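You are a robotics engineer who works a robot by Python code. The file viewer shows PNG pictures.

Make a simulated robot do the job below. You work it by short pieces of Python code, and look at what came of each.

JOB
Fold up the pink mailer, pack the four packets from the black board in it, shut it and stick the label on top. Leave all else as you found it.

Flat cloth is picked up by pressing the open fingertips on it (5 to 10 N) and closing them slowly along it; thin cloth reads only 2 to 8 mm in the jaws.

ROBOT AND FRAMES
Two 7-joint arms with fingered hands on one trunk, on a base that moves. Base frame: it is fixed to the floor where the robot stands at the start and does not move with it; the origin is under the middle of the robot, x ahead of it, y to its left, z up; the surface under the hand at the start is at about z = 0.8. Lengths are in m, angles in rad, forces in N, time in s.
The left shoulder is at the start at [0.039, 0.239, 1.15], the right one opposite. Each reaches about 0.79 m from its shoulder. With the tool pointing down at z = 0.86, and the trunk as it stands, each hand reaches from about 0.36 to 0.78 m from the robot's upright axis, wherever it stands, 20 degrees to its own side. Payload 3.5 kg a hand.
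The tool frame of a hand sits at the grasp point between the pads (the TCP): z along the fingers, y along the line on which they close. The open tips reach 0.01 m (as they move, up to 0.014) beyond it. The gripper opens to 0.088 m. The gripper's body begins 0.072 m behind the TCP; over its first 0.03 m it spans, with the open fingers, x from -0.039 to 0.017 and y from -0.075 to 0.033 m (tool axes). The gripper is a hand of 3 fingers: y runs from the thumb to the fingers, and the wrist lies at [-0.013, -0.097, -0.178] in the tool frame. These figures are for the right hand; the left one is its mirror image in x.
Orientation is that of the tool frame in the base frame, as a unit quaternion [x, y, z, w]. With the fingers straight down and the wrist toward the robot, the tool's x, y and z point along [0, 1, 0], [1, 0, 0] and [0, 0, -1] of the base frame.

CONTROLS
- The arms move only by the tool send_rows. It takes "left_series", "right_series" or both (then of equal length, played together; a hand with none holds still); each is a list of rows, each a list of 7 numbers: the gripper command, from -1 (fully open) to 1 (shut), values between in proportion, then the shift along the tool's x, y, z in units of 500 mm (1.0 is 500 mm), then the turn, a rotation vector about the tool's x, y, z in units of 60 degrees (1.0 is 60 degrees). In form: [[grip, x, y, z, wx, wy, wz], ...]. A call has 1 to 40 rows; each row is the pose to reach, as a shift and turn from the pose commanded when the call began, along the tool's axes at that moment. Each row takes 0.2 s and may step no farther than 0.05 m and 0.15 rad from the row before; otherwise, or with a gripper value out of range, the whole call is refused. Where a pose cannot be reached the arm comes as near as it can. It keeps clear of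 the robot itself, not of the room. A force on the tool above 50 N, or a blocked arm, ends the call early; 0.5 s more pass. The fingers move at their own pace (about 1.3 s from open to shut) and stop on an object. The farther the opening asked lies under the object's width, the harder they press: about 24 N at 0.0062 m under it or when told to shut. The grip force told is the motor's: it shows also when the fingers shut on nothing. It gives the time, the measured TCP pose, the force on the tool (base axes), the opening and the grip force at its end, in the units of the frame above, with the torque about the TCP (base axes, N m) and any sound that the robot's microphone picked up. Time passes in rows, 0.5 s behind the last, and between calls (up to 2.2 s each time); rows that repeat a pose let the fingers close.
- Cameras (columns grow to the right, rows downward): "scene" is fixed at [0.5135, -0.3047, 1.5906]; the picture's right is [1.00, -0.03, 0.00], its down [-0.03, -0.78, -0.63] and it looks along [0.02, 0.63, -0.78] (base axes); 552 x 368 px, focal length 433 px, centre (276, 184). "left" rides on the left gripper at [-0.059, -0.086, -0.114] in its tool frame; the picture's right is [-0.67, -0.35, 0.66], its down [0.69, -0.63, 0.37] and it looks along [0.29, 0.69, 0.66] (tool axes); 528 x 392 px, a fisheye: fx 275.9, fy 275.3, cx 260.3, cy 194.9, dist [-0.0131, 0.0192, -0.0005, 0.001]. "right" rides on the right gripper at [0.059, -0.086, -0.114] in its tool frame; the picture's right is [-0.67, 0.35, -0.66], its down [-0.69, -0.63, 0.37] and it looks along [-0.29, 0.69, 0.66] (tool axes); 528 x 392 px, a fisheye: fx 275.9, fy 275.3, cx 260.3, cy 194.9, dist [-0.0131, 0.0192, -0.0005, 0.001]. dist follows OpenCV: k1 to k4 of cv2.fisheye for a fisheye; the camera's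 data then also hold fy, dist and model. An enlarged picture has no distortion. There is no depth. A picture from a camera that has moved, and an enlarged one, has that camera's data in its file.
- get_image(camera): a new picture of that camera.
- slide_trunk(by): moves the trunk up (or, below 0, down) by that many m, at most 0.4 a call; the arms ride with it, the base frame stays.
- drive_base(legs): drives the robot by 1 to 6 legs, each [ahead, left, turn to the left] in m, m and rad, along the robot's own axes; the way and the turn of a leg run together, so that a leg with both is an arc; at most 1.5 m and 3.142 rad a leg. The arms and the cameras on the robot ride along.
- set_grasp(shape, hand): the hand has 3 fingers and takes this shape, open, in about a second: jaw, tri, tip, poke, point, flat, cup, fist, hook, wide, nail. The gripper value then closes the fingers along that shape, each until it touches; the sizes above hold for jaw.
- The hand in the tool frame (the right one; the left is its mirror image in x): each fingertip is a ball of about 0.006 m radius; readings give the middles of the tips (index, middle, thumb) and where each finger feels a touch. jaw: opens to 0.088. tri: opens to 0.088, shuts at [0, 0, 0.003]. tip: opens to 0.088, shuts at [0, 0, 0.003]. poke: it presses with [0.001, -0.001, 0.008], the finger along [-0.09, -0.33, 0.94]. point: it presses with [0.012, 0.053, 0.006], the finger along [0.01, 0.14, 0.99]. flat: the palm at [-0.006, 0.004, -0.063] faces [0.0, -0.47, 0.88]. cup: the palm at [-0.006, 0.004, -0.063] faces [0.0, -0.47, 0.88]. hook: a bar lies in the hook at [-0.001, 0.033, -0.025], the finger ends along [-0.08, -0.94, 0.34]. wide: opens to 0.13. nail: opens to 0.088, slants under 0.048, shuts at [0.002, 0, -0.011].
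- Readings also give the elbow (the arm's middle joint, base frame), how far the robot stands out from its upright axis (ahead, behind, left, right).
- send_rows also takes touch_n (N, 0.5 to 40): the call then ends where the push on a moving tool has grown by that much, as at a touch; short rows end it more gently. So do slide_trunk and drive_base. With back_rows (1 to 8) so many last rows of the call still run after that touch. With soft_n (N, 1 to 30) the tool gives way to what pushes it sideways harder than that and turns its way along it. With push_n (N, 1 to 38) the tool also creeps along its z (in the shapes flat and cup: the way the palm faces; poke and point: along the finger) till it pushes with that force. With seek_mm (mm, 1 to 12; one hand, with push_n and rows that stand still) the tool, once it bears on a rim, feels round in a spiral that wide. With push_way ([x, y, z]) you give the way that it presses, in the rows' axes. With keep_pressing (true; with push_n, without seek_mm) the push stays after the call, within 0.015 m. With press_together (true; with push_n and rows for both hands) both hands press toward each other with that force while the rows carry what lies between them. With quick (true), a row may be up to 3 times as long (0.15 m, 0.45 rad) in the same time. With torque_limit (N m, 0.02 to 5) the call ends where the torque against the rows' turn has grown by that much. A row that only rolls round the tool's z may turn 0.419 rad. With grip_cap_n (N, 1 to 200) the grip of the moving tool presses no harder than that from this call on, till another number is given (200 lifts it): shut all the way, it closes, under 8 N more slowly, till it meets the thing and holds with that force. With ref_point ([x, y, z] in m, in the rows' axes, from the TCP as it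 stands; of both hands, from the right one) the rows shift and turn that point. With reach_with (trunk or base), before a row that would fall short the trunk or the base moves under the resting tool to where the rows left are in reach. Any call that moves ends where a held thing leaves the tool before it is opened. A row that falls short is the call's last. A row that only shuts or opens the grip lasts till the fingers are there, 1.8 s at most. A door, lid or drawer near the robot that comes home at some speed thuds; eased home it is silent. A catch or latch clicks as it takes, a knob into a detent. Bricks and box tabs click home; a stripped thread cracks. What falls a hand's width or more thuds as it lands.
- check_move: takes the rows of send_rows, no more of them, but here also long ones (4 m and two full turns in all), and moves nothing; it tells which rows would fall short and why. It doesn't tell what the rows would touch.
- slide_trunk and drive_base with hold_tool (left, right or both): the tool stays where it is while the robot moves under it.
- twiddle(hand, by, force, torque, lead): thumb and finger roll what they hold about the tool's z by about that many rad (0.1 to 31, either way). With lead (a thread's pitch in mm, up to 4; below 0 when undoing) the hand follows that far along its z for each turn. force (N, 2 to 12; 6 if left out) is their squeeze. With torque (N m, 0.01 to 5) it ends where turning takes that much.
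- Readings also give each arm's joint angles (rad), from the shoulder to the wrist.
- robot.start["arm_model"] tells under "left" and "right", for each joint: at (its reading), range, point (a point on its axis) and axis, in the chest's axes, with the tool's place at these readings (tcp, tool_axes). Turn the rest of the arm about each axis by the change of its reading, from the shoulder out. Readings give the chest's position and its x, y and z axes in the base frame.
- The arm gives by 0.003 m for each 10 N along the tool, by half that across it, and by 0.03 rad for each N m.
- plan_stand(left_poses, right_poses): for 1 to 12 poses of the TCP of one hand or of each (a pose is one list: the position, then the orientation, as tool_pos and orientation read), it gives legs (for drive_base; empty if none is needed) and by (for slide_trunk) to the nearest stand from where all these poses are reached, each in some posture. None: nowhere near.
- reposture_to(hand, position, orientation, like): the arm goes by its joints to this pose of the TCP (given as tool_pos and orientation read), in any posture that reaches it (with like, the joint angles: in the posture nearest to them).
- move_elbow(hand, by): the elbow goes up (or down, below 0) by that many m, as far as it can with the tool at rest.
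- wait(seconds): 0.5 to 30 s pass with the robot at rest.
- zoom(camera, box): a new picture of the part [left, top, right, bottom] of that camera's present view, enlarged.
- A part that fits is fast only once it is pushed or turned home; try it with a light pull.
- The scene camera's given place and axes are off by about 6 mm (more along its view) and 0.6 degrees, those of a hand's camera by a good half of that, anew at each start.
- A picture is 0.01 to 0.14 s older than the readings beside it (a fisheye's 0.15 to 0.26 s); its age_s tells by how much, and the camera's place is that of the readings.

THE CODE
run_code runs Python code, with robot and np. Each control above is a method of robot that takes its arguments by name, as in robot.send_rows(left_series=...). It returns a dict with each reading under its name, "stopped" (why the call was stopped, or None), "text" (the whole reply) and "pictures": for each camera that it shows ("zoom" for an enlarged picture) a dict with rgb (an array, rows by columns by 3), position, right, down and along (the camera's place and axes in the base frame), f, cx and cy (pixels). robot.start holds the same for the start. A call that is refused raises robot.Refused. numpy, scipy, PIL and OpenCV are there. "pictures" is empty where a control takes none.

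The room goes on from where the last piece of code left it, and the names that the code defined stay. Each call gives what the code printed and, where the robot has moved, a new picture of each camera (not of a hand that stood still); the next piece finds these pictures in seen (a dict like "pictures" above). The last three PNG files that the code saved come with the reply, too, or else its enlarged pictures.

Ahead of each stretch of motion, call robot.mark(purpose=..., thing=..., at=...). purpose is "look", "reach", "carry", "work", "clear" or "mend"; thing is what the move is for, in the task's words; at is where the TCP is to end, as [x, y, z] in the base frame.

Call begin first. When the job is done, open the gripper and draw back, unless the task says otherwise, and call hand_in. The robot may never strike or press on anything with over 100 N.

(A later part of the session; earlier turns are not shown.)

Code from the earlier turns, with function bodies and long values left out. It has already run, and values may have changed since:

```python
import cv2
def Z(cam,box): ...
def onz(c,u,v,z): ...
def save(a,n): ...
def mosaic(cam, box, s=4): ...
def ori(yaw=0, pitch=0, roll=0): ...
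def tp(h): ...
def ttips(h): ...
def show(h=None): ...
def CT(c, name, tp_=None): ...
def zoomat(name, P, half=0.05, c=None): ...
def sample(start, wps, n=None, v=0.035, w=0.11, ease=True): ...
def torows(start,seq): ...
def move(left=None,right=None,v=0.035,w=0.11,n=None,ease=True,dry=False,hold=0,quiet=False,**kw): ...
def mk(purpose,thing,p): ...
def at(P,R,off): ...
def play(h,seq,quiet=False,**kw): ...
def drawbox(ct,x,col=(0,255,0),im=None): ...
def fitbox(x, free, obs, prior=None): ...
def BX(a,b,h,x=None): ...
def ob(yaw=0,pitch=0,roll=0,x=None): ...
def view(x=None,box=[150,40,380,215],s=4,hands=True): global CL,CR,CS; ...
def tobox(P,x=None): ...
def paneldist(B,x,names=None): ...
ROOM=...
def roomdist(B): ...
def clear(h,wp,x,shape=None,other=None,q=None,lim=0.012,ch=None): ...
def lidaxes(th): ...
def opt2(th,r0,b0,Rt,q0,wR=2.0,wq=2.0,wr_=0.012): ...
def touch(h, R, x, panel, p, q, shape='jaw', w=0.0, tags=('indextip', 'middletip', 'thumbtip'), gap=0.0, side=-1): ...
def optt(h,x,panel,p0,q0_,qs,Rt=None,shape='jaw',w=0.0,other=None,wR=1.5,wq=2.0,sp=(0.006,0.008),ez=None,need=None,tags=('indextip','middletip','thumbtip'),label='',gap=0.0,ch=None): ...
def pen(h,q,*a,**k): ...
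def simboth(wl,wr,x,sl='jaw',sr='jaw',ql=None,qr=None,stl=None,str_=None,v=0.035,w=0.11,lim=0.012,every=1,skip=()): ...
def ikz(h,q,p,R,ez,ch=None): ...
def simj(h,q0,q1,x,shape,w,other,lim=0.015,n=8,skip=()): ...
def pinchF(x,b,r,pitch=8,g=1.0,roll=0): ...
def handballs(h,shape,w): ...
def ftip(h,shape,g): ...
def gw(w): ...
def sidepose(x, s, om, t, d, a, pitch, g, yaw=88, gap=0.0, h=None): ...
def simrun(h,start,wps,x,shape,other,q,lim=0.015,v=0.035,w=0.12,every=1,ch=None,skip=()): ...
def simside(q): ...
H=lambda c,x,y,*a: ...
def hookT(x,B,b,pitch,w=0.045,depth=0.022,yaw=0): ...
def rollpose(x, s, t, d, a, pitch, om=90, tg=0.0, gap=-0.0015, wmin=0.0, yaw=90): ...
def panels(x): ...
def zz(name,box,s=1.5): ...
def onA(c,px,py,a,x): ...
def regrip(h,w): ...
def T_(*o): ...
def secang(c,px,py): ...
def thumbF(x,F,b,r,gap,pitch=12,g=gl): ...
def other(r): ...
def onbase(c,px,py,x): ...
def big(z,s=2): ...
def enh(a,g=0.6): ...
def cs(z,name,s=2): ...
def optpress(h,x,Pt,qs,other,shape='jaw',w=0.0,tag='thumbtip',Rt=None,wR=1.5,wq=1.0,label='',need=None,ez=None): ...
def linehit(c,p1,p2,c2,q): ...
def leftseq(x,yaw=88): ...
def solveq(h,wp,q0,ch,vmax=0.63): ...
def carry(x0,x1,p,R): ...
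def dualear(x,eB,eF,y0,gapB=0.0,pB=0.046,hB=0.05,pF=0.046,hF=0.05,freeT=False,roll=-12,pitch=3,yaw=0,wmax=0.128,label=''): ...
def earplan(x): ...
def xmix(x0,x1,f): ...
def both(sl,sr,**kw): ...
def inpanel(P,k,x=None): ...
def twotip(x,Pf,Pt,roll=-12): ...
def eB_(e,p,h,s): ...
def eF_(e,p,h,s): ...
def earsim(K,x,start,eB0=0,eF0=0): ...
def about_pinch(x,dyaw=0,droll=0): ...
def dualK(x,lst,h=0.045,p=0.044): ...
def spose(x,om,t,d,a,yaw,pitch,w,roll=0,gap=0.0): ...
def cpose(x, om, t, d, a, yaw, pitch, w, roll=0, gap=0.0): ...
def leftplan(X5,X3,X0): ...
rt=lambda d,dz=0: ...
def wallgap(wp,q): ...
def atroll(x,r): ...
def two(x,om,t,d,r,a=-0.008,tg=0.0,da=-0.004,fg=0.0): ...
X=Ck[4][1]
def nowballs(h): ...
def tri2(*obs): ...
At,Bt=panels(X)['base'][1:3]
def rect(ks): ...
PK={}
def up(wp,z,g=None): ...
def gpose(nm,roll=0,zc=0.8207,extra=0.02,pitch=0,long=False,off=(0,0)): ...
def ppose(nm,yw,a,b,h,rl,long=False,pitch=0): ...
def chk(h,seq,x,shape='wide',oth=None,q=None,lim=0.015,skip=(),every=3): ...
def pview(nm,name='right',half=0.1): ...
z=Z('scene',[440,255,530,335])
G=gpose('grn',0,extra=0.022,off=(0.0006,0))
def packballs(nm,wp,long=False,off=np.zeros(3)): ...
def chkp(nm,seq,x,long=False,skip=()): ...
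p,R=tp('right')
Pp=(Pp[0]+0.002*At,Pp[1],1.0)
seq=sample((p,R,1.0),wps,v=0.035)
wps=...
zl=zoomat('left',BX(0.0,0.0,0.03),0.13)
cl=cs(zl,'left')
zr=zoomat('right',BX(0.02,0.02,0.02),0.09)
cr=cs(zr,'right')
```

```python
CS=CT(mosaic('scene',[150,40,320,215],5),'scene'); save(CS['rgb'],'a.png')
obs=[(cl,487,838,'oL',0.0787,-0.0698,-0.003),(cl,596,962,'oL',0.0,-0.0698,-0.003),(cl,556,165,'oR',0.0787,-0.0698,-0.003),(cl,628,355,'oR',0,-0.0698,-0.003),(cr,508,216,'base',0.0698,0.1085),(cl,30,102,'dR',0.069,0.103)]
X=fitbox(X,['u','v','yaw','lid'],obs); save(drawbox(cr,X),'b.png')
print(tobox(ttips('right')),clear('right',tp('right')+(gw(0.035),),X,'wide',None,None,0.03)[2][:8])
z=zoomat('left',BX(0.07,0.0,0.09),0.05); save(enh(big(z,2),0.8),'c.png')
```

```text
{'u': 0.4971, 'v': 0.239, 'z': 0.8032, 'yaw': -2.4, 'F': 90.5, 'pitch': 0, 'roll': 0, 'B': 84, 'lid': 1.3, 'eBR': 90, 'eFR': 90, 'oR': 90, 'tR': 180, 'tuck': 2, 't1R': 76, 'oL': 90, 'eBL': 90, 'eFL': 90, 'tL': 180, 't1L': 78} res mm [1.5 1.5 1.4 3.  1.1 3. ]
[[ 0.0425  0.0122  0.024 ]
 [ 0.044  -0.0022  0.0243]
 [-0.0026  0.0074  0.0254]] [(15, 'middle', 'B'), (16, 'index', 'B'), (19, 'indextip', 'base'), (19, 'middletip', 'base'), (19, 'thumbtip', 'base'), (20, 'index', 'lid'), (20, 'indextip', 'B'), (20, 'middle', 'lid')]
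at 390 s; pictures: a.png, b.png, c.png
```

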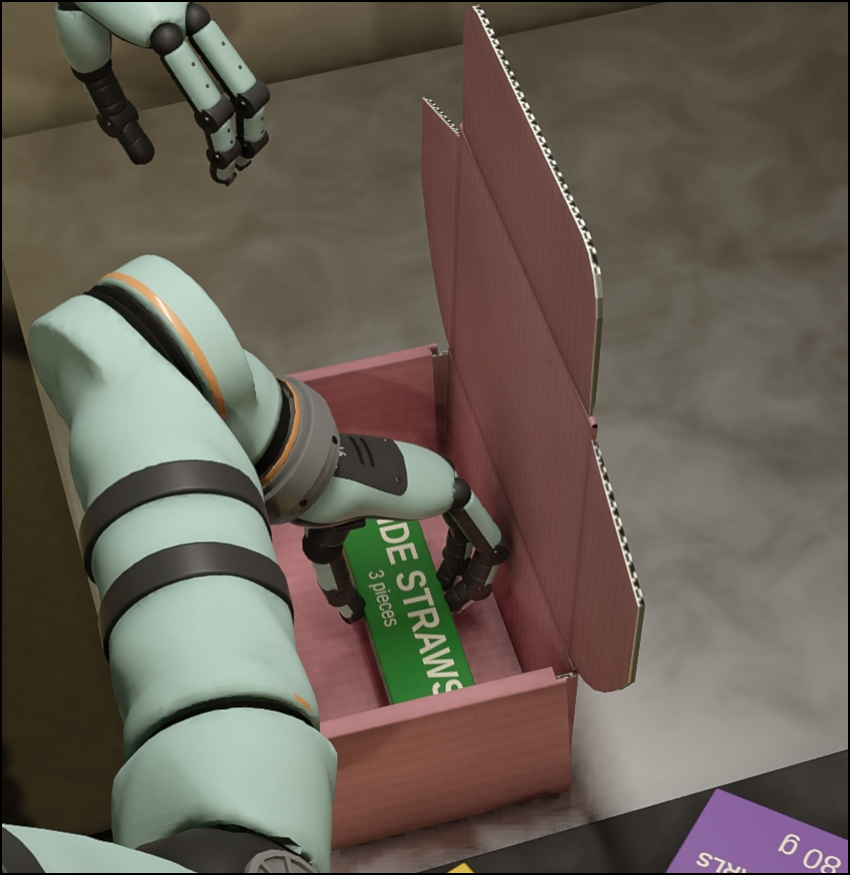

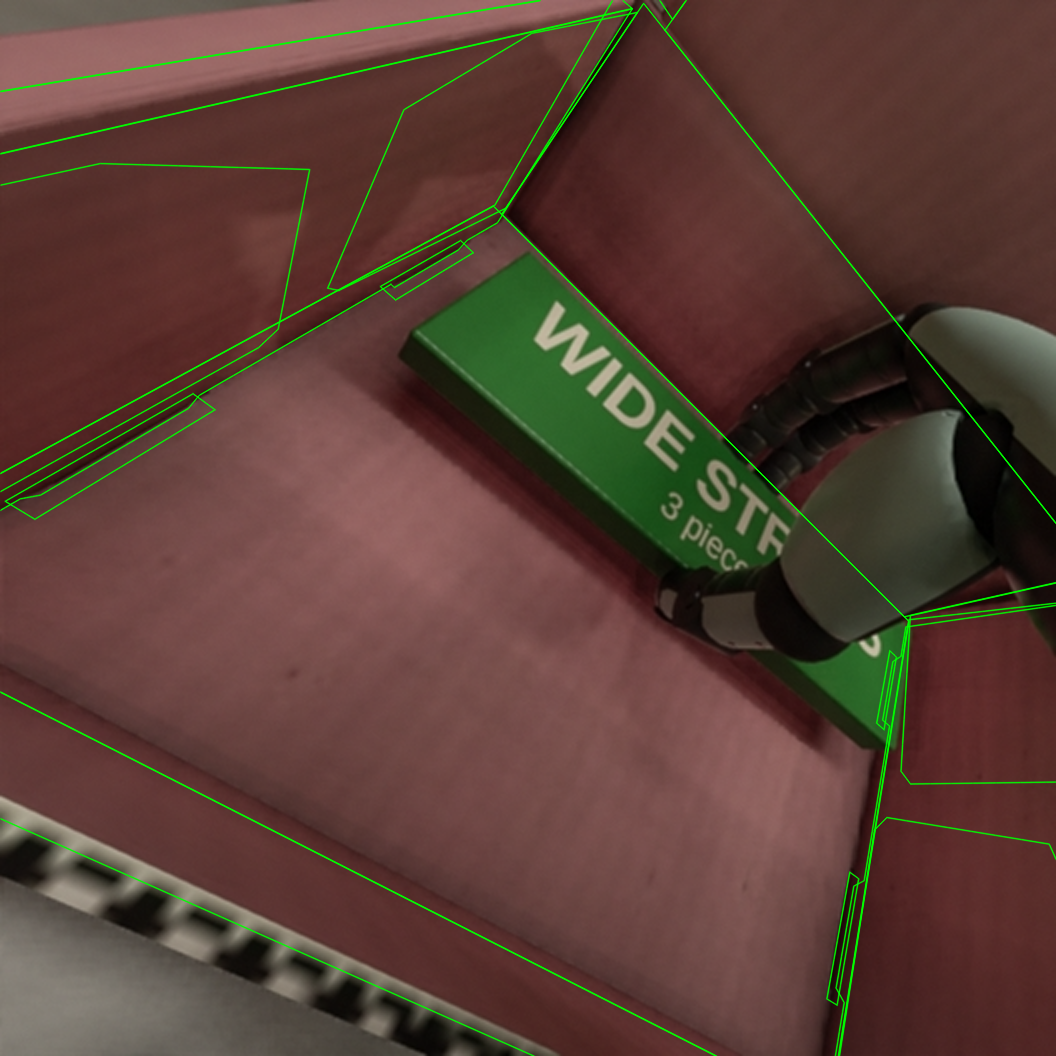

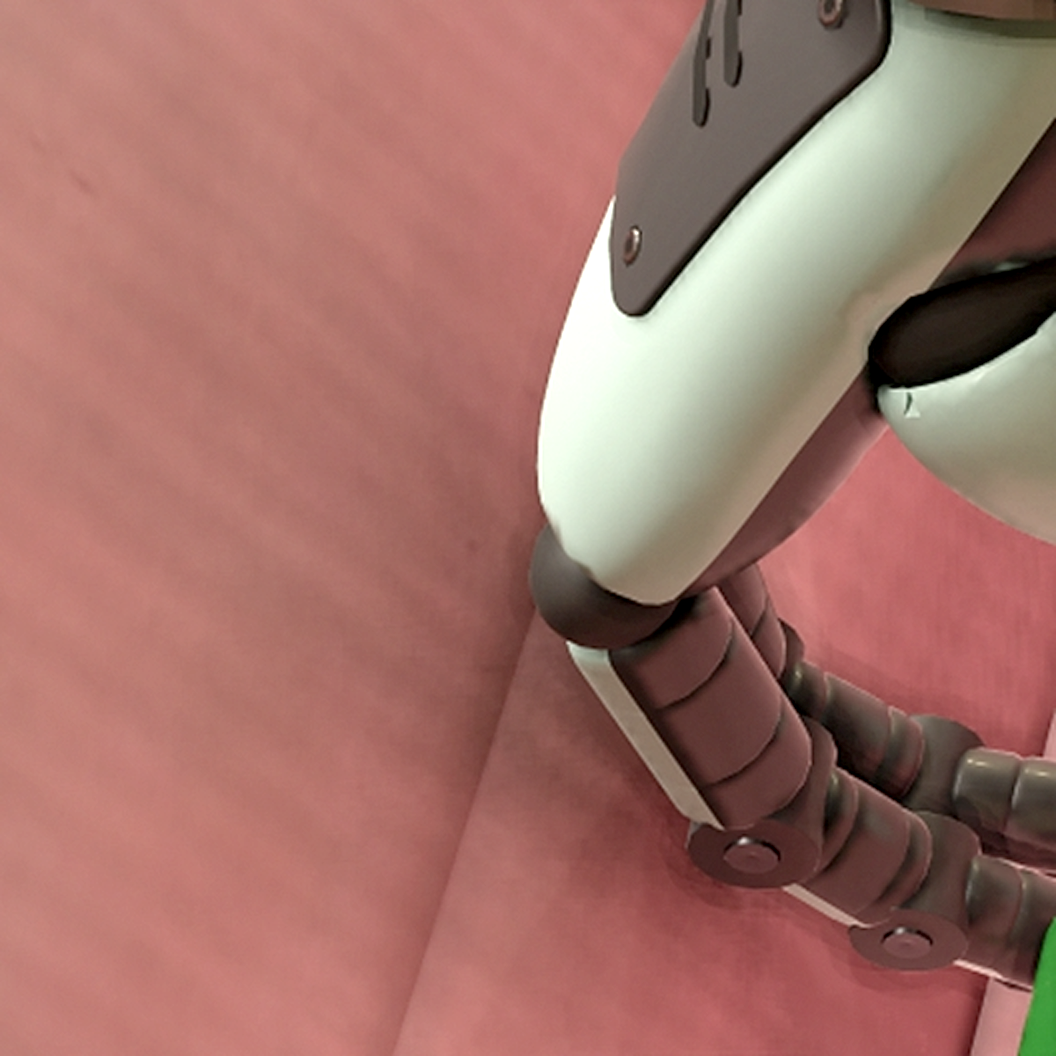

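```python
At,Bt=panels(X)['base'][1:3]
p,R=tp('right'); R2=ob(0,0,0); mk('carry','packet WIDE STRAWS',p-[0,0,0.017])
r=move(right=[(p-[0,0,0.020]-0.002*Bt,R2,1.0)],n=4,ease=False,touch_n=2.0); print(tobox(ttips('right')))
```

```text
4 rows
right p [0.5196 0.2437 0.8158] y [ 0.999 -0.039 -0.001] z [-0.001  0.004 -1.   ] F [ 0.5 -0.3  0.9] w 0.0329 gf 12.5 elb [ 0.381 -0.054  0.999] q [ 0.8   0.26 -1.01  1.48  0.72 -1.93  2.14]
t 391.8 stopped stopped in row 4 (right hand): the force on the tool changed by as much as was asked; the commanded pose now lies on the row's line, as far along as the tool got chest z 1.2137
   ['right_touch: [[0.0051, 0.0183, 0.0047], [-0.0089, 0.0182, 0.0033], [0.0005, -0.0215, 0.0025]]', "right joints allow a turn about the tool's z of: [1.047, -1.396]", "stopped in row 4 (right hand): the force on the tool changed by as much as was asked; the commanded pose now lies on the row's line, as far along as the tool got"]
[[ 0.0431  0.0111  0.0092]
 [ 0.0445 -0.0033  0.0093]
 [-0.002   0.0068  0.0104]]
at 392 s; pictures: scene, right
```

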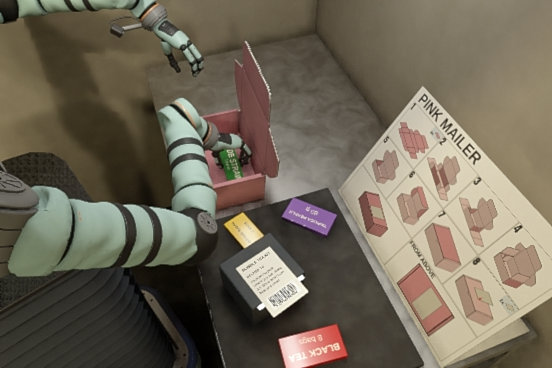

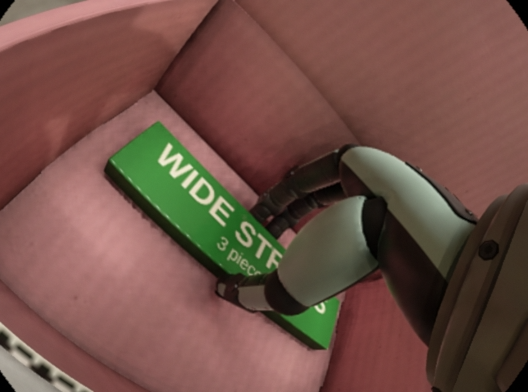

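```python
ROOM.pop('grn',None)
p,R=tp('right'); G=gpose('red',4,long=True,extra=0.019)
o1=(p,R,gw(0.047)); wps=[(p+[0,0,0.022],R,gw(0.047)),(p+[-0.016,-0.01,0.115],ob(2,2,0),gw(0.047)),(np.array([0.515,0.0,0.94]),ori(6,0,0),gw(0.06)),(np.array([0.535,-0.16,0.94]),G[1],G[2]),up(G,0.885)]
seq=[o1,o1]+sample(o1,wps,v=0.036); chk('right',seq,X,skip=('board','base','table'),lim=0.012)
mk('reach','packet BLACK TEA',G[0])
r=play('right',seq)
cr,img=pview('red',half=0.09); save(img,'a.png')
zl=zoomat('left',BX(0.0,0.0,0.03),0.13); cl=cs(zl,'left'); save(drawbox(cl,X),'b.png')
CS=CT(mosaic('scene',[150,40,320,215],5),'scene'); save(drawbox(CS,X),'c.png')
```

```text
0 0.0 [ 0.8  0.2 -1.   1.5  0.7 -1.9  2.1] [ 0.38 -0.05  1.  ] [(10, 'middle', 'B'), (11, 'index', 'B')]
1 0.0 [ 0.8  0.2 -1.   1.5  0.7 -1.9  2.1] [ 0.38 -0.05  1.  ] [(10, 'middle', 'B'), (11, 'index', 'B')]
3 0.0 [ 0.8  0.3 -0.9  1.6  0.8 -2.1  2.2] [ 0.38 -0.05  1.  ] []
6 0.0 [ 0.7  0.3 -0.7  1.9  1.  -2.5  2.2] [ 0.37 -0.08  0.99] []
9 0.0 [ 0.5  0.6 -0.6  2.2  1.1 -2.3  2. ] [ 0.36 -0.19  1.  ] []
12 0.0 [ 0.3  1.  -0.4  2.3  1.1 -2.   1.8] [ 0.32 -0.3   1.04] []
15 0.0 [-0.1  1.2 -0.   2.3  1.1 -1.6  1.6] [ 0.26 -0.37  1.09] []
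18 0.0 [-0.4  1.1  0.2  2.1  1.  -1.2  1.3] [ 0.19 -0.39  1.1 ] []
19 0.0 [-0.4  1.1  0.2  2.1  1.  -1.2  1.2] [ 0.19 -0.39  1.09] []
right p [ 0.5348 -0.2295  0.8857] y [ 0.994 -0.108 -0.   ] z [ 0.007  0.066 -0.998] F [-0.6  0.5  0.3] w 0.1275 gf 0.0 elb [ 0.182 -0.386  1.086] q [-0.39  1.08  0.2   2.09  0.98 -1.21  1.19]
t 397.7 stopped None chest z 1.2129
   touch None []
at 398 s; pictures: scene, right, a.png, b.png, c.png
```

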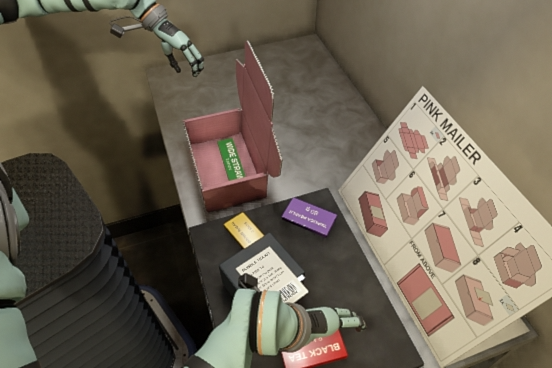

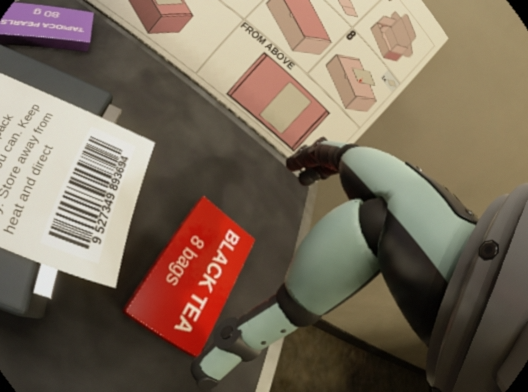

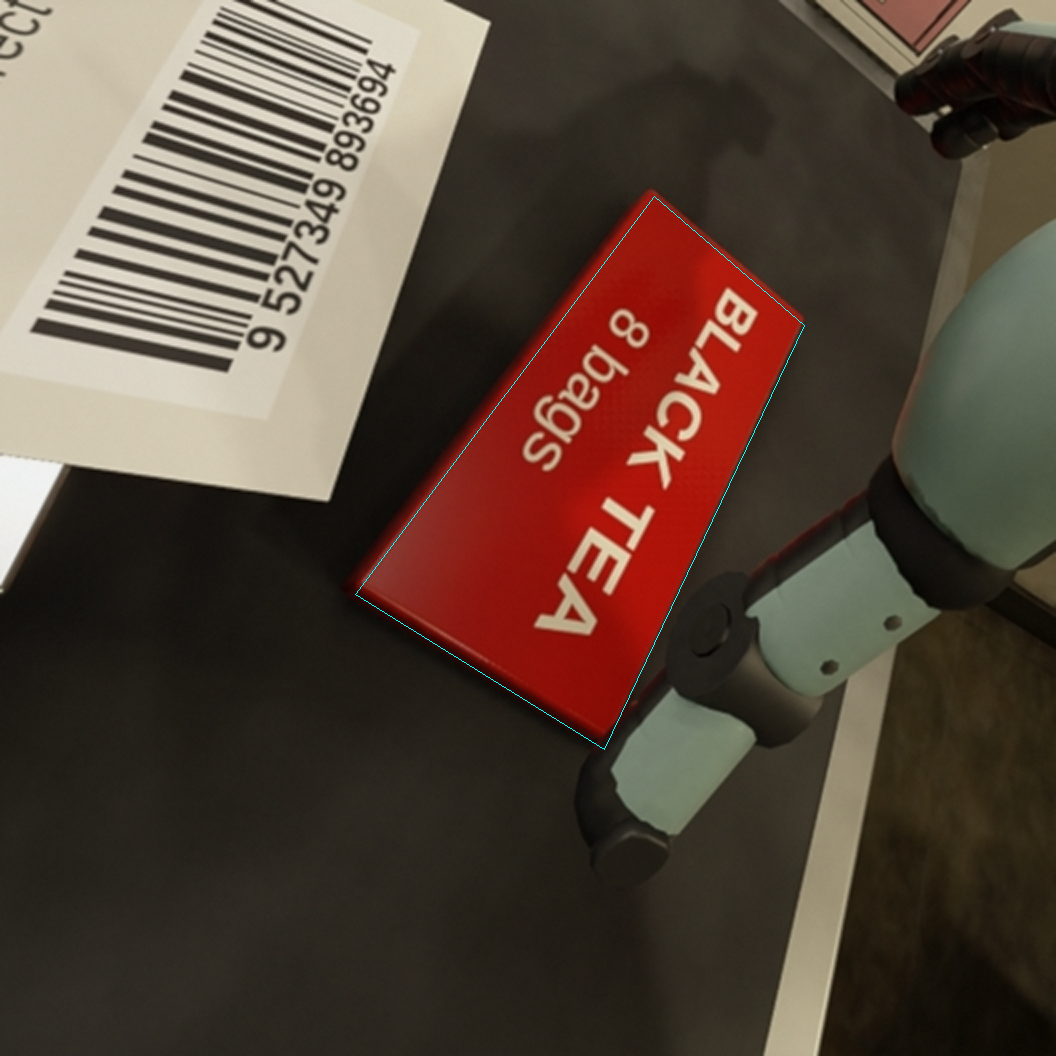

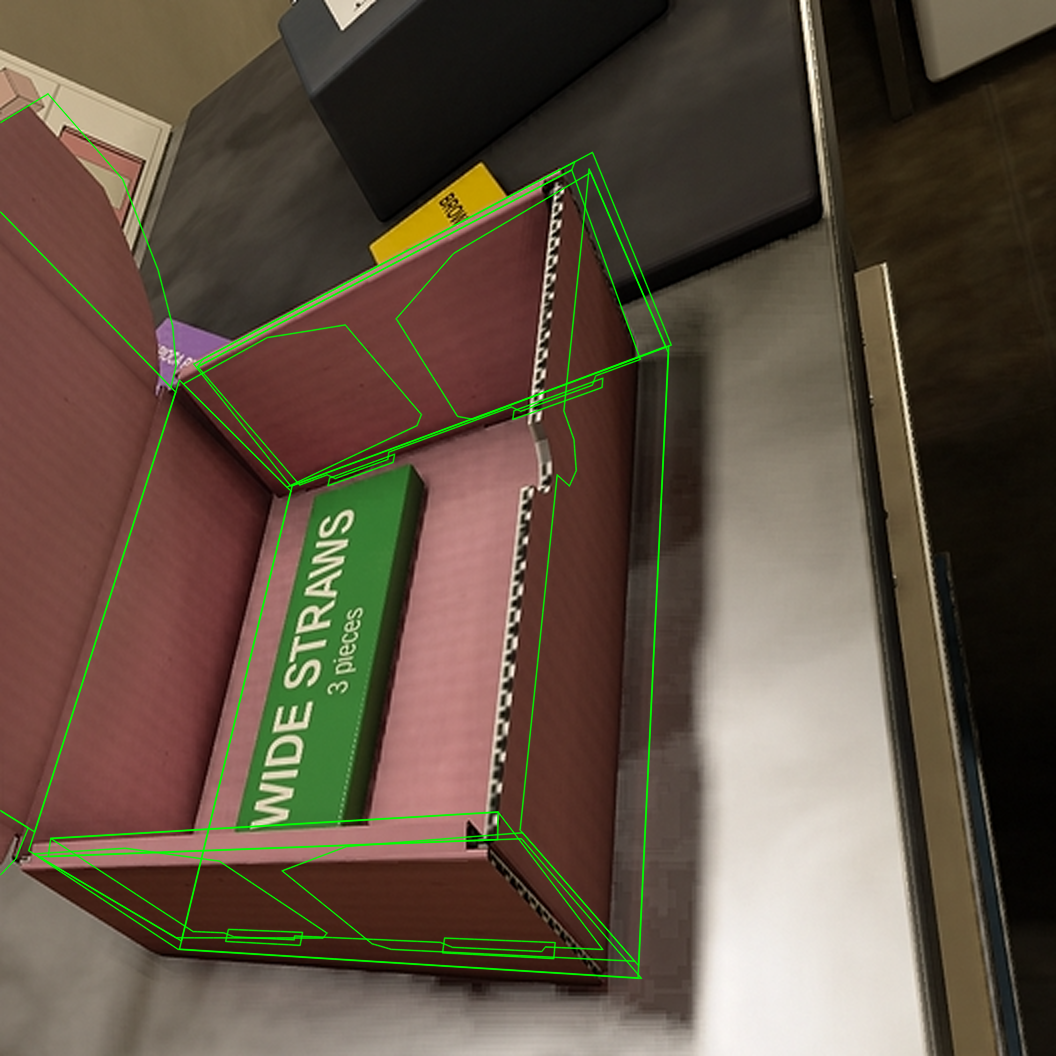

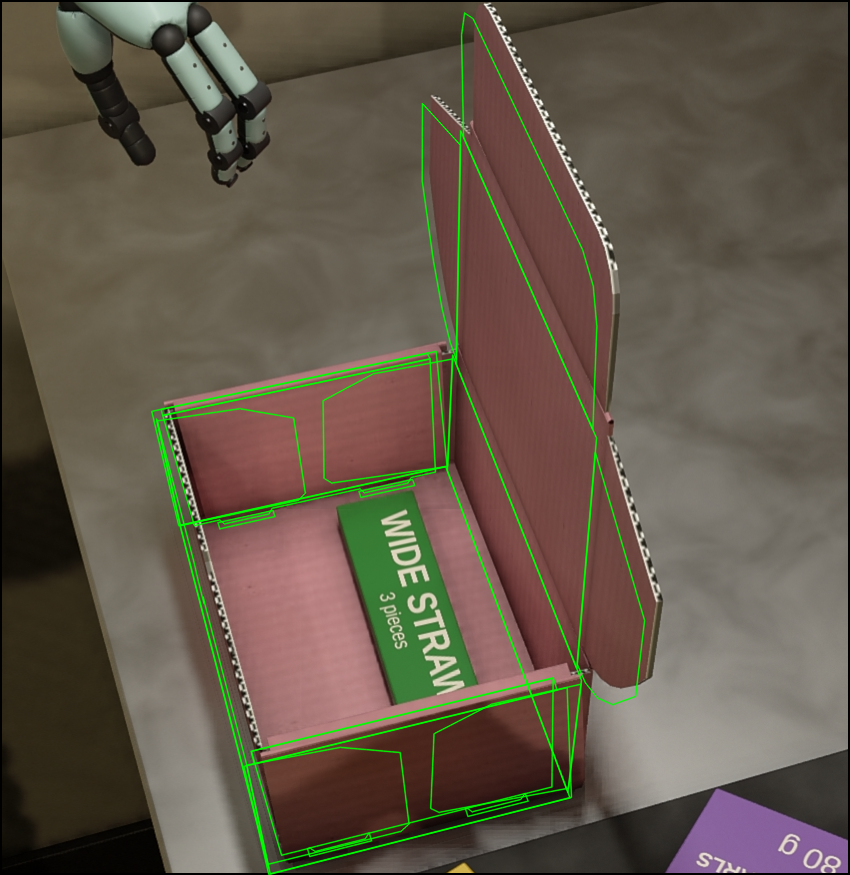

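```python
obs=[(cl,489,852,'oL',0.0787,-0.0698,-0.003),(cl,603,978,'oL',0.0,-0.0698,-0.003),(cl,563,171,'oR',0.0787,-0.0698,-0.003),(cl,637,360,'oR',0,-0.0698,-0.003),(cl,279,496,'base',0.0698,-0.1085),(cl,161,953,'oL',0,0.0698,-0.003),
(CS,165,403,'oL',0.0787,-0.0698,-0.001),(CS,446,343,'oL',0.0787,0.0698,-0.001),(CS,456,464,'base',0.0698,0.1085),(CS,260,756,'oR',0.0787,-0.0698,-0.003),(CS,586,789,'oR',0,0.0698,-0.003),(CS,432,96,'dL',0.069,0.103),(CS,661,599,'dR',0.069,0.103,-0.003)]
X=fitbox(X,['u','v','yaw','lid'],obs)
for c,pts in ((CS,((338,506),(413,491))),(cl,((411,465),(315,497)))): print([np.round(tobox(onz(c,*p_,0.8192)),4) for p_ in pts])
G=gpose('red',4,long=True,extra=0.019,off=(0.001,0.0005)); print(clear('right',G,X,'wide',None,None,0.03)[2][:12])
mk('reach','packet BLACK TEA',G[0])
r=move(right=[G],v=0.022,quiet=True)
r=play('right',[tp('right')+(1.0,)],grip_cap_n=10); print(ttips('right'))
```

```text
{'u': 0.504, 'v': 0.2413, 'z': 0.8032, 'yaw': -2.2, 'F': 90.5, 'pitch': 0, 'roll': 0, 'B': 84, 'lid': 1.8, 'eBR': 90, 'eFR': 90, 'oR': 90, 'tR': 180, 'tuck': 2, 't1R': 76, 'oL': 90, 'eBL': 90, 'eFL': 90, 'tL': 180, 't1L': 78} res mm [2.6 4.3 1.3 2.2 3.5 3.5 0.2 0.6 1.5 2.9 2.2 0.8 4.2]
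[array([0.0017, 0.0833, 0.016 ]), array([0.0401, 0.0819, 0.016 ])]
[array([-0.0023, -0.0831,  0.016 ]), array([ 0.0369, -0.0842,  0.016 ])]
[(7, 'middletip', 'board'), (7, 'thumbtip', 'board'), (8, 'indextip', 'board'), (13, 'middle', 'board'), (14, 'index', 'board'), (18, 'thumb', 'board'), (20, 'middletip', 'table'), (20, 'thumbtip', 'table'), (21, 'indextip', 'table'), (26, 'middle', 'table'), (27, 'camera', 'disp'), (27, 'index', 'table')]
right p [ 0.5307 -0.2255  0.8179] y [ 0.994 -0.108  0.001] z [ 0.008  0.065 -0.998] F [-0.7 -0.1  3. ] w 0.106 gf 9.9 elb [ 0.173 -0.361  1.046] q [-0.34  0.95  0.06  1.96  0.79 -1.08  1.11]
t 400.9 stopped None chest z 1.2129
   touch [[0.0055, 0.0544, -0.007], [-0.0098, 0.0548, -0.0006], [0.0001, -0.0562, -0.0069]] []
[[ 0.5886 -0.2273  0.8215]
 [ 0.5874 -0.241   0.8181]
 [ 0.4711 -0.2191  0.8219]]
at 401 s; pictures: scene, right
```

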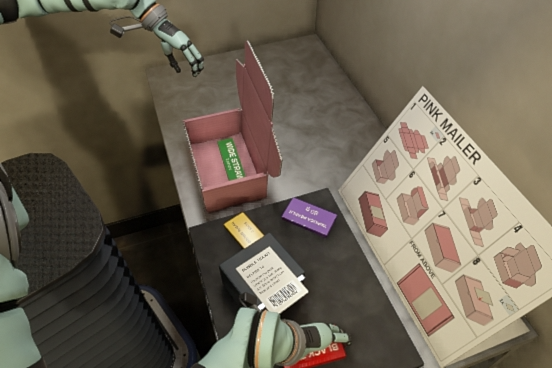

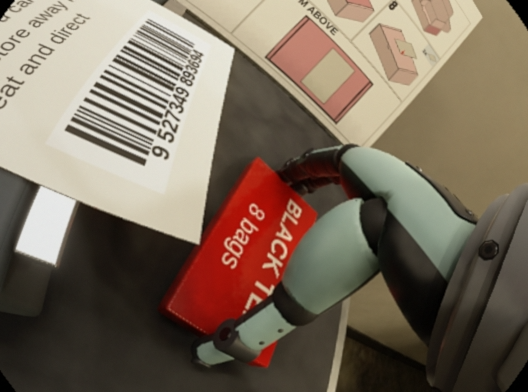

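```python
At,Bt=panels(X)['base'][1:3]
p,R=tp('right'); cen=R.T@(np.r_[ttips('right')[[0,2]].mean(0)[0],-0.2295,0.820]-p); print(cen)
Rf=ob(90,0,-2); Pp=(at(BX(-0.034,0.0,0.008),Rf,cen),Rf,1.0)
wps=[(p+[0.003,-0.004,0.115],R,1.0),(np.array([0.53,-0.10,0.94]),ori(10,4,0),1.0),(np.array([0.495,0.06,0.94]),ori(45,4,-8),1.0),(Pp[0]+[0,-0.02,0.12],ob(84,0,-8),1.0),(Pp[0]+[0,0,0.07],ob(90,0,-4),1.0),(Pp[0]+[0,0,0.024],Rf,1.0)]
seq=sample((p,R,1.0),wps,v=0.035); chk('right',[(a,b,gw(0.106)) for a,b,c in seq],X,skip=('red','board','base','table'),every=2); chkp('red',seq,X,True)
print(robot.check_move(right_series=torows((p,R),seq))['text'])
```

```text
[-0.0039 -0.0004 -0.0024]
0 0.0 [-0.3  1.   0.1  2.   0.8 -1.1  1.1] [ 0.18 -0.37  1.05] []
2 0.0 [-0.4  1.1  0.2  2.1  1.  -1.3  1.2] [ 0.19 -0.39  1.09] []
4 0.0 [-0.3  1.2  0.2  2.2  1.1 -1.3  1.3] [ 0.21 -0.39  1.11] []
6 0.0 [-0.1  1.2 -0.   2.3  1.  -1.4  1.4] [ 0.25 -0.38  1.09] []
8 0.0 [ 0.1  1.1 -0.2  2.4  1.  -1.5  1.3] [ 0.28 -0.35  1.08] []
10 0.0 [ 0.2  1.1 -0.4  2.4  1.  -1.6  1.2] [ 0.31 -0.33  1.06] []
12 0.0 [ 0.4  1.  -0.5  2.4  1.  -1.6  1.1] [ 0.34 -0.29  1.04] []
14 0.0 [ 0.5  0.9 -0.6  2.3  1.  -1.6  0.9] [ 0.37 -0.25  1.04] []
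16 0.0 [ 0.6  0.8 -0.7  2.2  1.1 -1.5  0.8] [ 0.39 -0.21  1.03] []
18 0.0 [ 0.8  0.6 -0.8  2.   1.2 -1.5  0.6] [ 0.41 -0.16  1.03] []
20 0.0 [ 0.8  0.5 -0.9  1.8  1.2 -1.3  0.3] [ 0.4  -0.13  1.02] []
22 0.0 [ 0.7  0.5 -0.9  1.7  1.2 -1.2  0.1] [ 0.39 -0.13  1.  ] []
  pack 0 [(15, 'label')]
  pack 20 [(4, 'F')]
  pack 21 [(2, 'F')]
  pack 22 [(2, 'F')]
every row is in reach
right fingertips at the last pose, as now bent (base frame): [[0.348, 0.427, 0.836], [0.362, 0.431, 0.835], [0.385, 0.315, 0.837]]
at 401 s; pictures: scene
```

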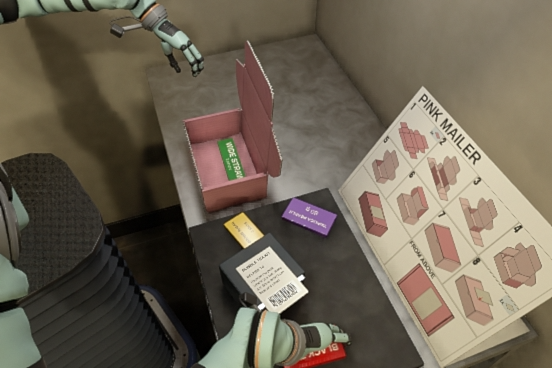

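```python
Rf=ob(90,0,3); Pp=(at(BX(-0.033,0.0,0.008),Rf,cen),Rf,1.0)
wps=[(p+[0.003,-0.005,0.115],R,1.0),(np.array([0.53,-0.10,0.94]),ori(10,4,2),1.0),(np.array([0.497,0.06,0.94]),ori(45,4,-3),1.0),(Pp[0]+0.012*At+[0,-0.02,0.12],ob(84,0,-3),1.0),(Pp[0]+0.009*At+[0,0,0.07],ob(90,0,1),1.0),(Pp[0]+0.003*At+[0,0,0.024],Rf,1.0)]
mk('carry','packet BLACK TEA',Pp[0])
r=move(right=wps,v=0.033)
zl=zoomat('left',BX(0.0,0.0,0.03),0.11); cl=cs(zl,'left'); save(drawbox(cl,X),'a.png')
zr=zoomat('right',BX(-0.03,0.0,0.02),0.09); cr=cs(zr,'right'); save(drawbox(cr,X),'b.png')
```

```text
23 rows
right p [0.4687 0.2396 0.835 ] y [0.033 0.999 0.002] z [-0.054  0.003 -0.999] F [-0.6 -0.1 -0.3] w 0.1035 gf 9.7 elb [ 0.383 -0.131  1.006] q [ 0.7   0.49 -0.83  1.63  1.34 -1.24  0.07]
t 406.7 stopped None chest z 1.2132
   ['right_touch: [[0.0046, 0.0526, -0.0035], [-0.0091, 0.053, 0.0003], [-0.0003, -0.0562, -0.0051]]', "right joints allow a turn about the tool's z of: [1.571, -4.014]"]
at 407 s; pictures: scene, right, a.png, b.png
```

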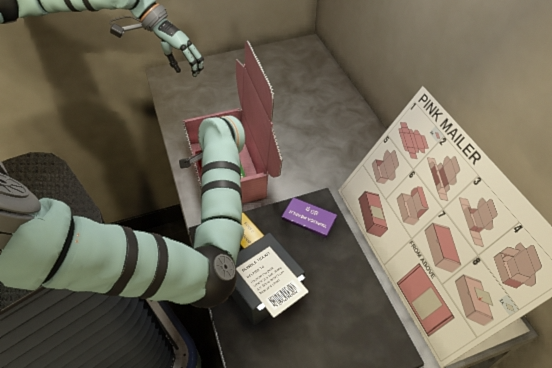

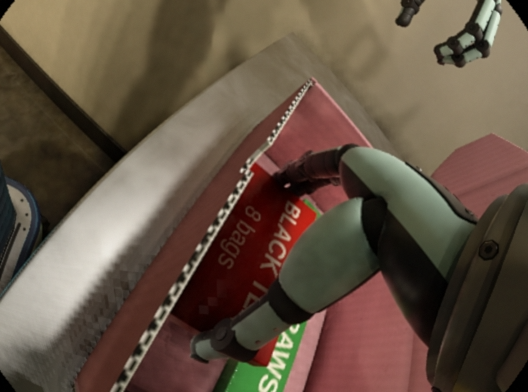

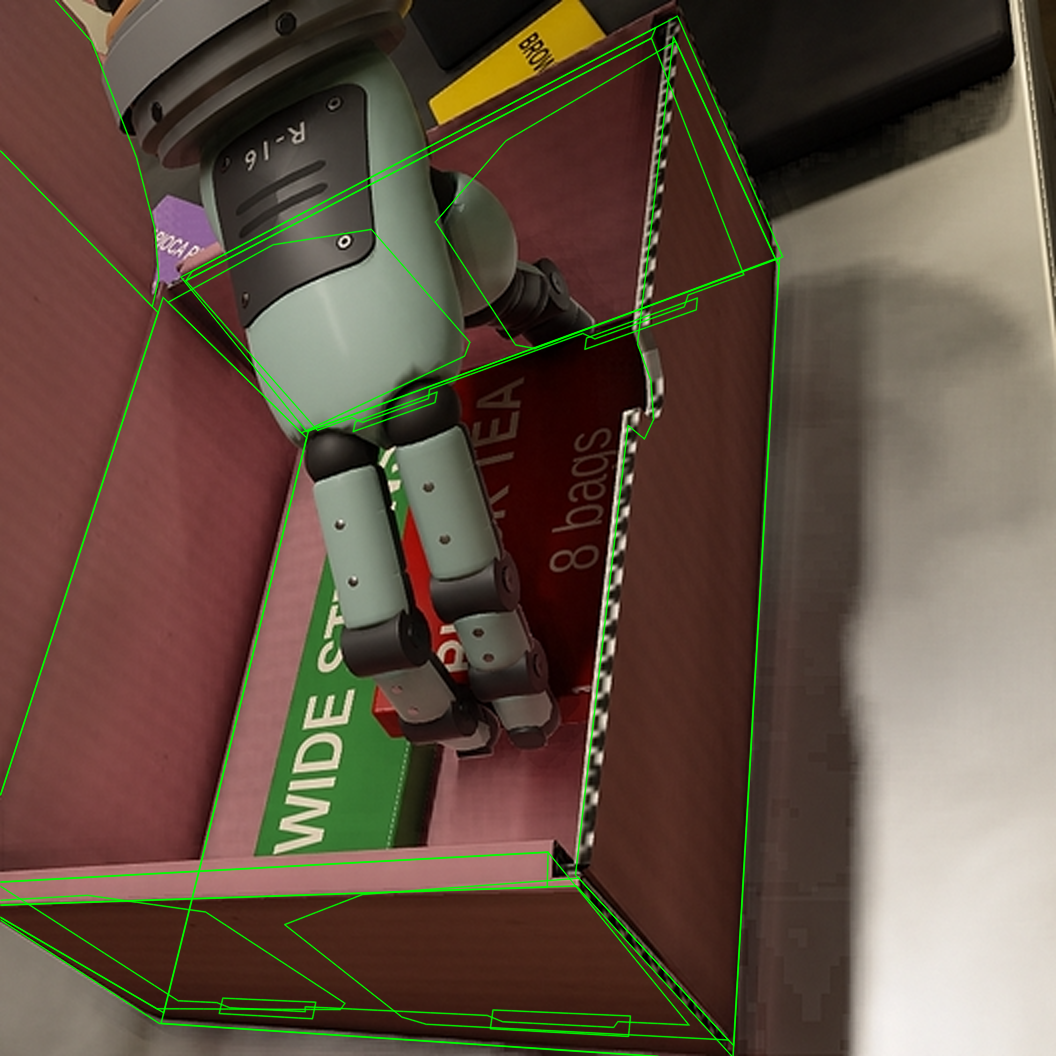

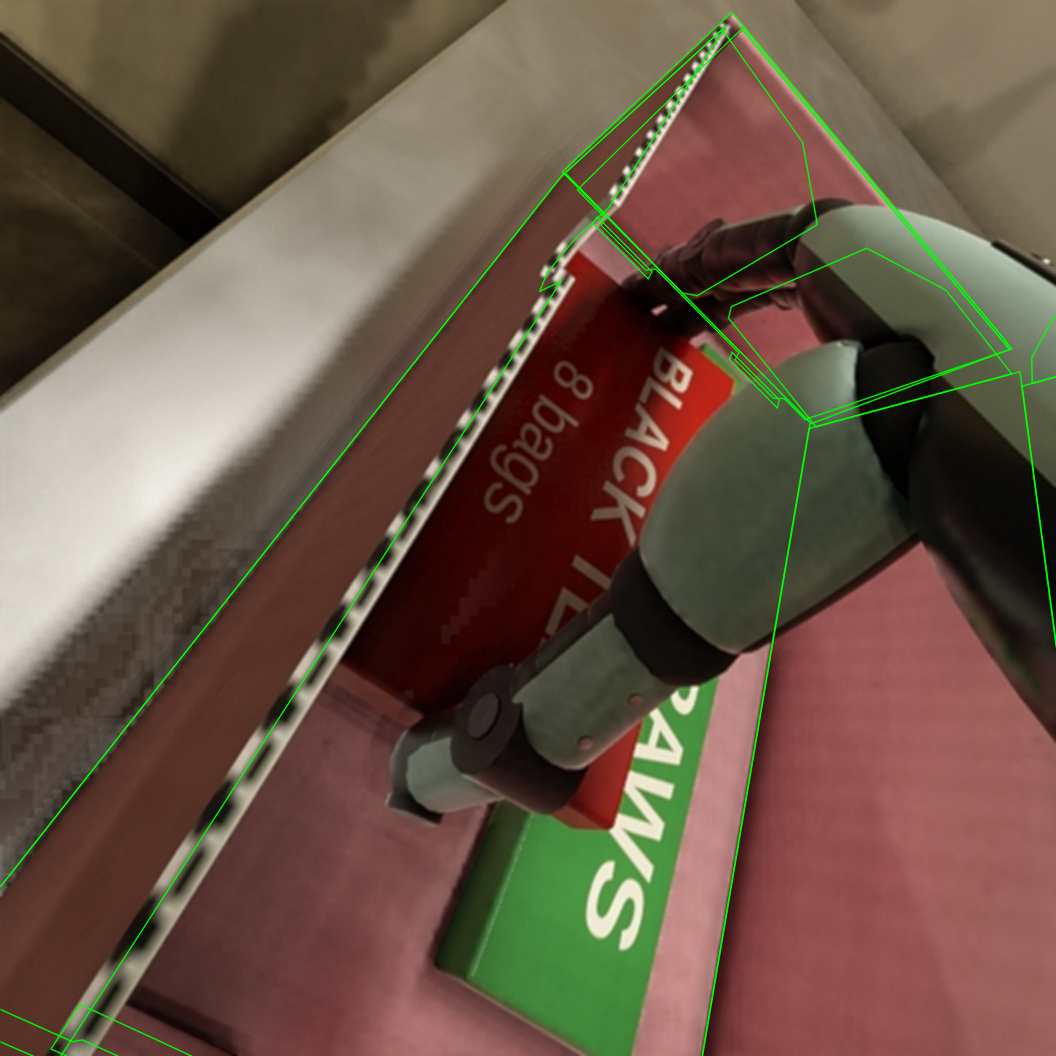

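```python
P,e=tri2((cl,378,684),(cr,734,376)); print('red back-left top',tobox(P),e)
zt=P[2]; print('red back-right top',tobox(onz(cr,612,826,zt)),'front-left',tobox(onz(cr,575,250,zt)))
print('green front top edge',[np.round(tobox(onz(cr,x,y,0.8192)),4) for x,y in ((468,978),(530,822))],[np.round(tobox(onz(cl,x,y,0.8192)),4) for x,y in ((388,845),(408,745))])
print('green front bottom',[np.round(tobox(onz(cr,x,y,0.8032)),4) for x,y in ((438,966),(492,806))],[np.round(tobox(onz(cl,x,y,0.8032)),4) for x,y in ((423,845),(440,755))])
```

```text
red back-left top [-0.0082  0.0411  0.0463] [np.float64(0.8), np.float64(0.8)]
red back-right top [-0.0072 -0.0608  0.0463] front-left [-0.0624  0.0322  0.0463]
green front top edge [array([-0.0028, -0.0831,  0.016 ]), array([-0.0017, -0.0599,  0.016 ])] [array([0.0008, 0.0683, 0.016 ]), array([0.0004, 0.039 , 0.016 ])]
green front bottom [array([ 0.0007, -0.0831,  0.    ]), array([-0.0012, -0.0579,  0.    ])] [array([0.0008, 0.06  , 0.    ]), array([0.0004, 0.0327, 0.    ])]
at 407 s; pictures: none, as the robot has not moved
```

```python
p,R=tp('right'); mk('carry','packet BLACK TEA',p-[0,0,0.024])
r=move(right=[(p-0.003*At-[0,0,0.006],R,1.0),(p-0.003*At-[0,0,0.028],R,1.0)],n=5,ease=False,touch_n=2.0); print(tobox(ttips('right')))
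zl=zoomat('left',BX(0.0,0.0,0.03),0.09); cl=cs(zl,'left'); save(cl['rgb'],'a.png')
```

```text
5 rows
right p [0.4658 0.2402 0.8131] y [0.034 0.999 0.006] z [-0.055  0.008 -0.998] F [0.9 0.  1.8] w 0.1035 gf 9.4 elb [ 0.38  -0.129  0.995] q [ 0.68  0.46 -0.84  1.57  1.31 -1.18  0.01]
t 408.5 stopped stopped in row 5 (right hand): the force on the tool changed by as much as was asked; the commanded pose now lies on the row's line, as far along as the tool got chest z 1.2131
   ['right_touch: [[0.0044, 0.0527, -0.0044], [-0.0092, 0.0532, 0.0001], [0.0001, -0.0565, -0.005]]', "right joints allow a turn about the tool's z of: [1.571, -1.92]", "stopped in row 5 (right hand): the force on the tool changed by as much as was asked; the commanded pose now lies on the row's line, as far along as the tool got"]
[[-0.0427  0.0547  0.0127]
 [-0.0291  0.054   0.0102]
 [-0.0378 -0.0625  0.0137]]
at 409 s; pictures: scene, right, a.png
```

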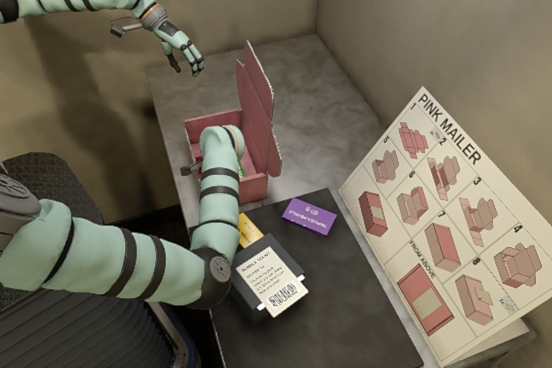

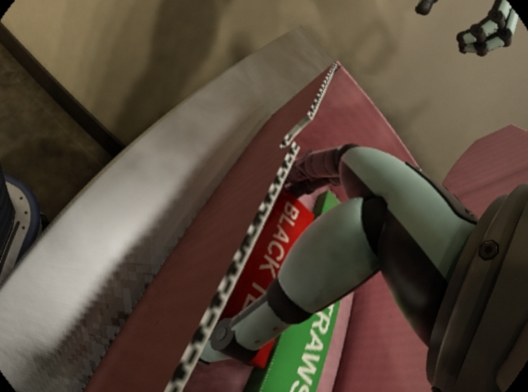

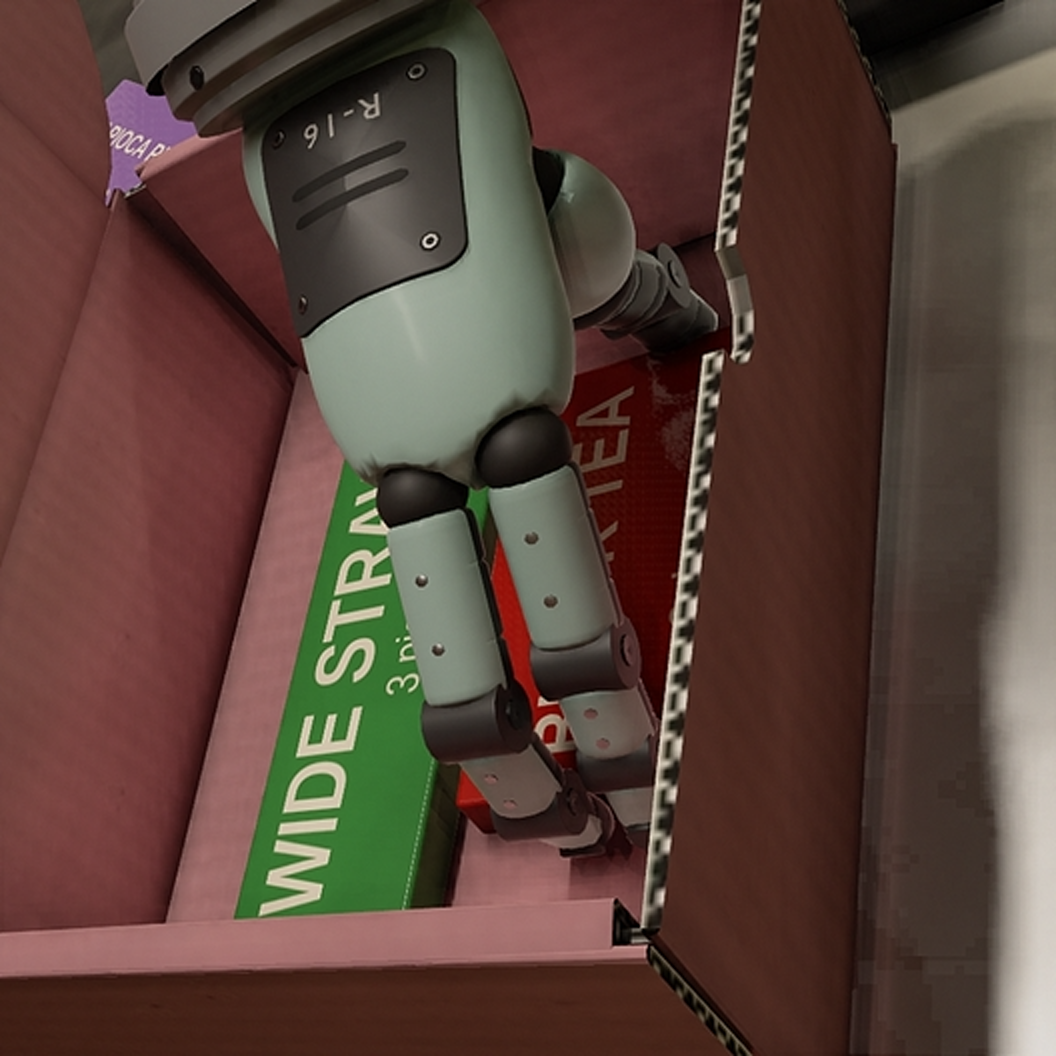

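```python
show(); view(X,box=[150,40,380,215])
```

```text
left p [0.4744 0.4228 0.9741] y [ 0.675 -0.715  0.18 ] z [ 0.12  -0.134 -0.984] F [-0.3 -0.3 -1. ] w 0.0396 gf 0.0 elb [0.121 0.609 1.117] q [ 0.84  0.99 -0.74  1.71  1.9  -1.07 -0.24]
right p [0.4658 0.2402 0.8131] y [0.034 0.999 0.006] z [-0.055  0.008 -0.998] F [0.9 0.  1.8] w 0.1035 gf 9.4 elb [ 0.38  -0.129  0.995] q [ 0.68  0.46 -0.84  1.57  1.31 -1.18  0.01]
t 408.5 stopped stopped in row 5 (right hand): the force on the tool changed by as much as was asked; the commanded pose now lies on the row's line, as far along as the tool got chest z 1.2131
at 409 s; pictures: a.png, b.png
```

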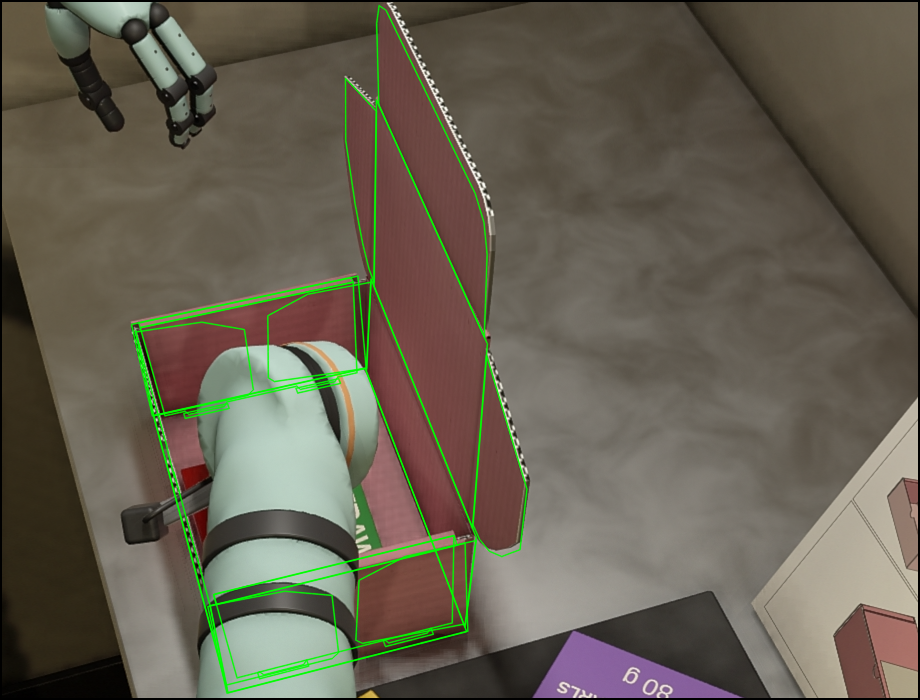

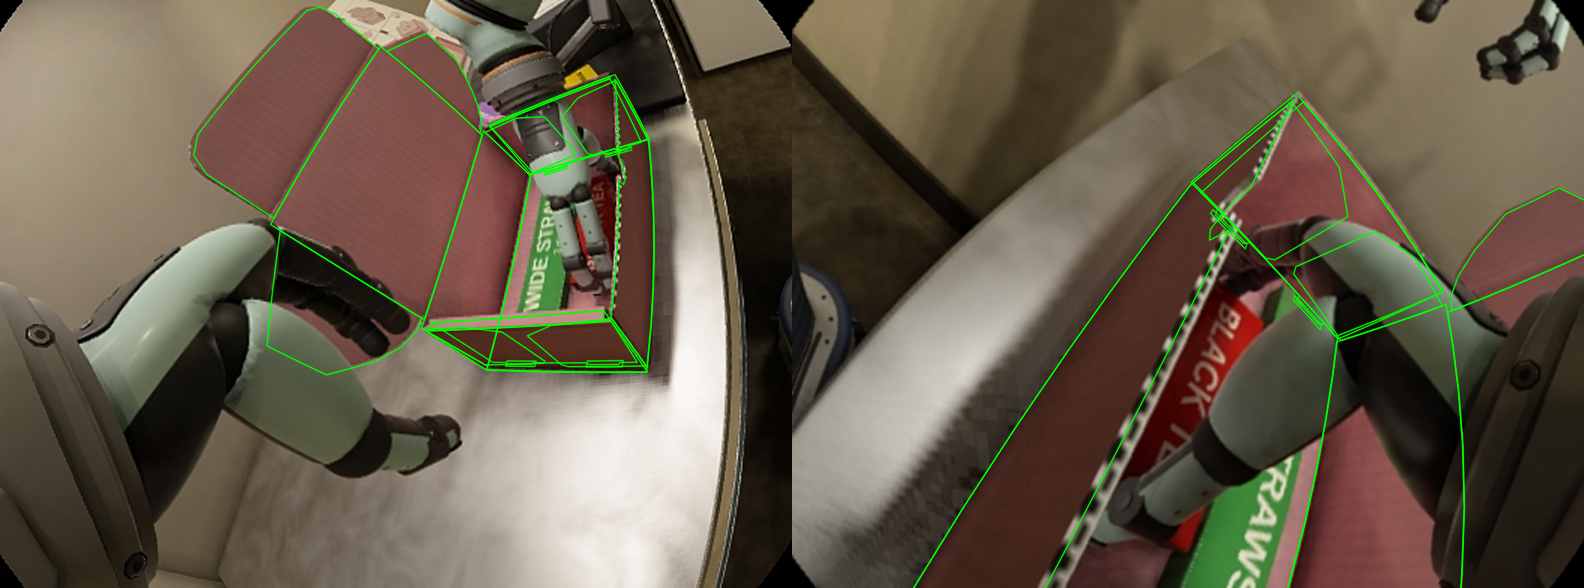

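```python
z=zoomat('left',BX(0,0,0.01),0.11); c1=cs(z,'left',2)
z=zoomat('right',BX(-0.02,0,0.01),0.09); c2=cs(z,'right',2)
print(c1['rgb'].shape,c2['rgb'].shape)
save(np.hstack([enh(c1['rgb'],0.8),enh(c2['rgb'],0.8)]),'a.png')
```

```text
(1056, 1056, 3) (1056, 1056, 3)
at 409 s; pictures: none, as the robot has not moved
```

```python
im=np.hstack([enh(c1['rgb'],0.8),enh(c2['rgb'],0.8)]); save(cv2.resize(im,None,fx=0.75,fy=0.75,interpolation=cv2.INTER_AREA),'a.png')
```

```text
at 409 s; pictures: a.png
```

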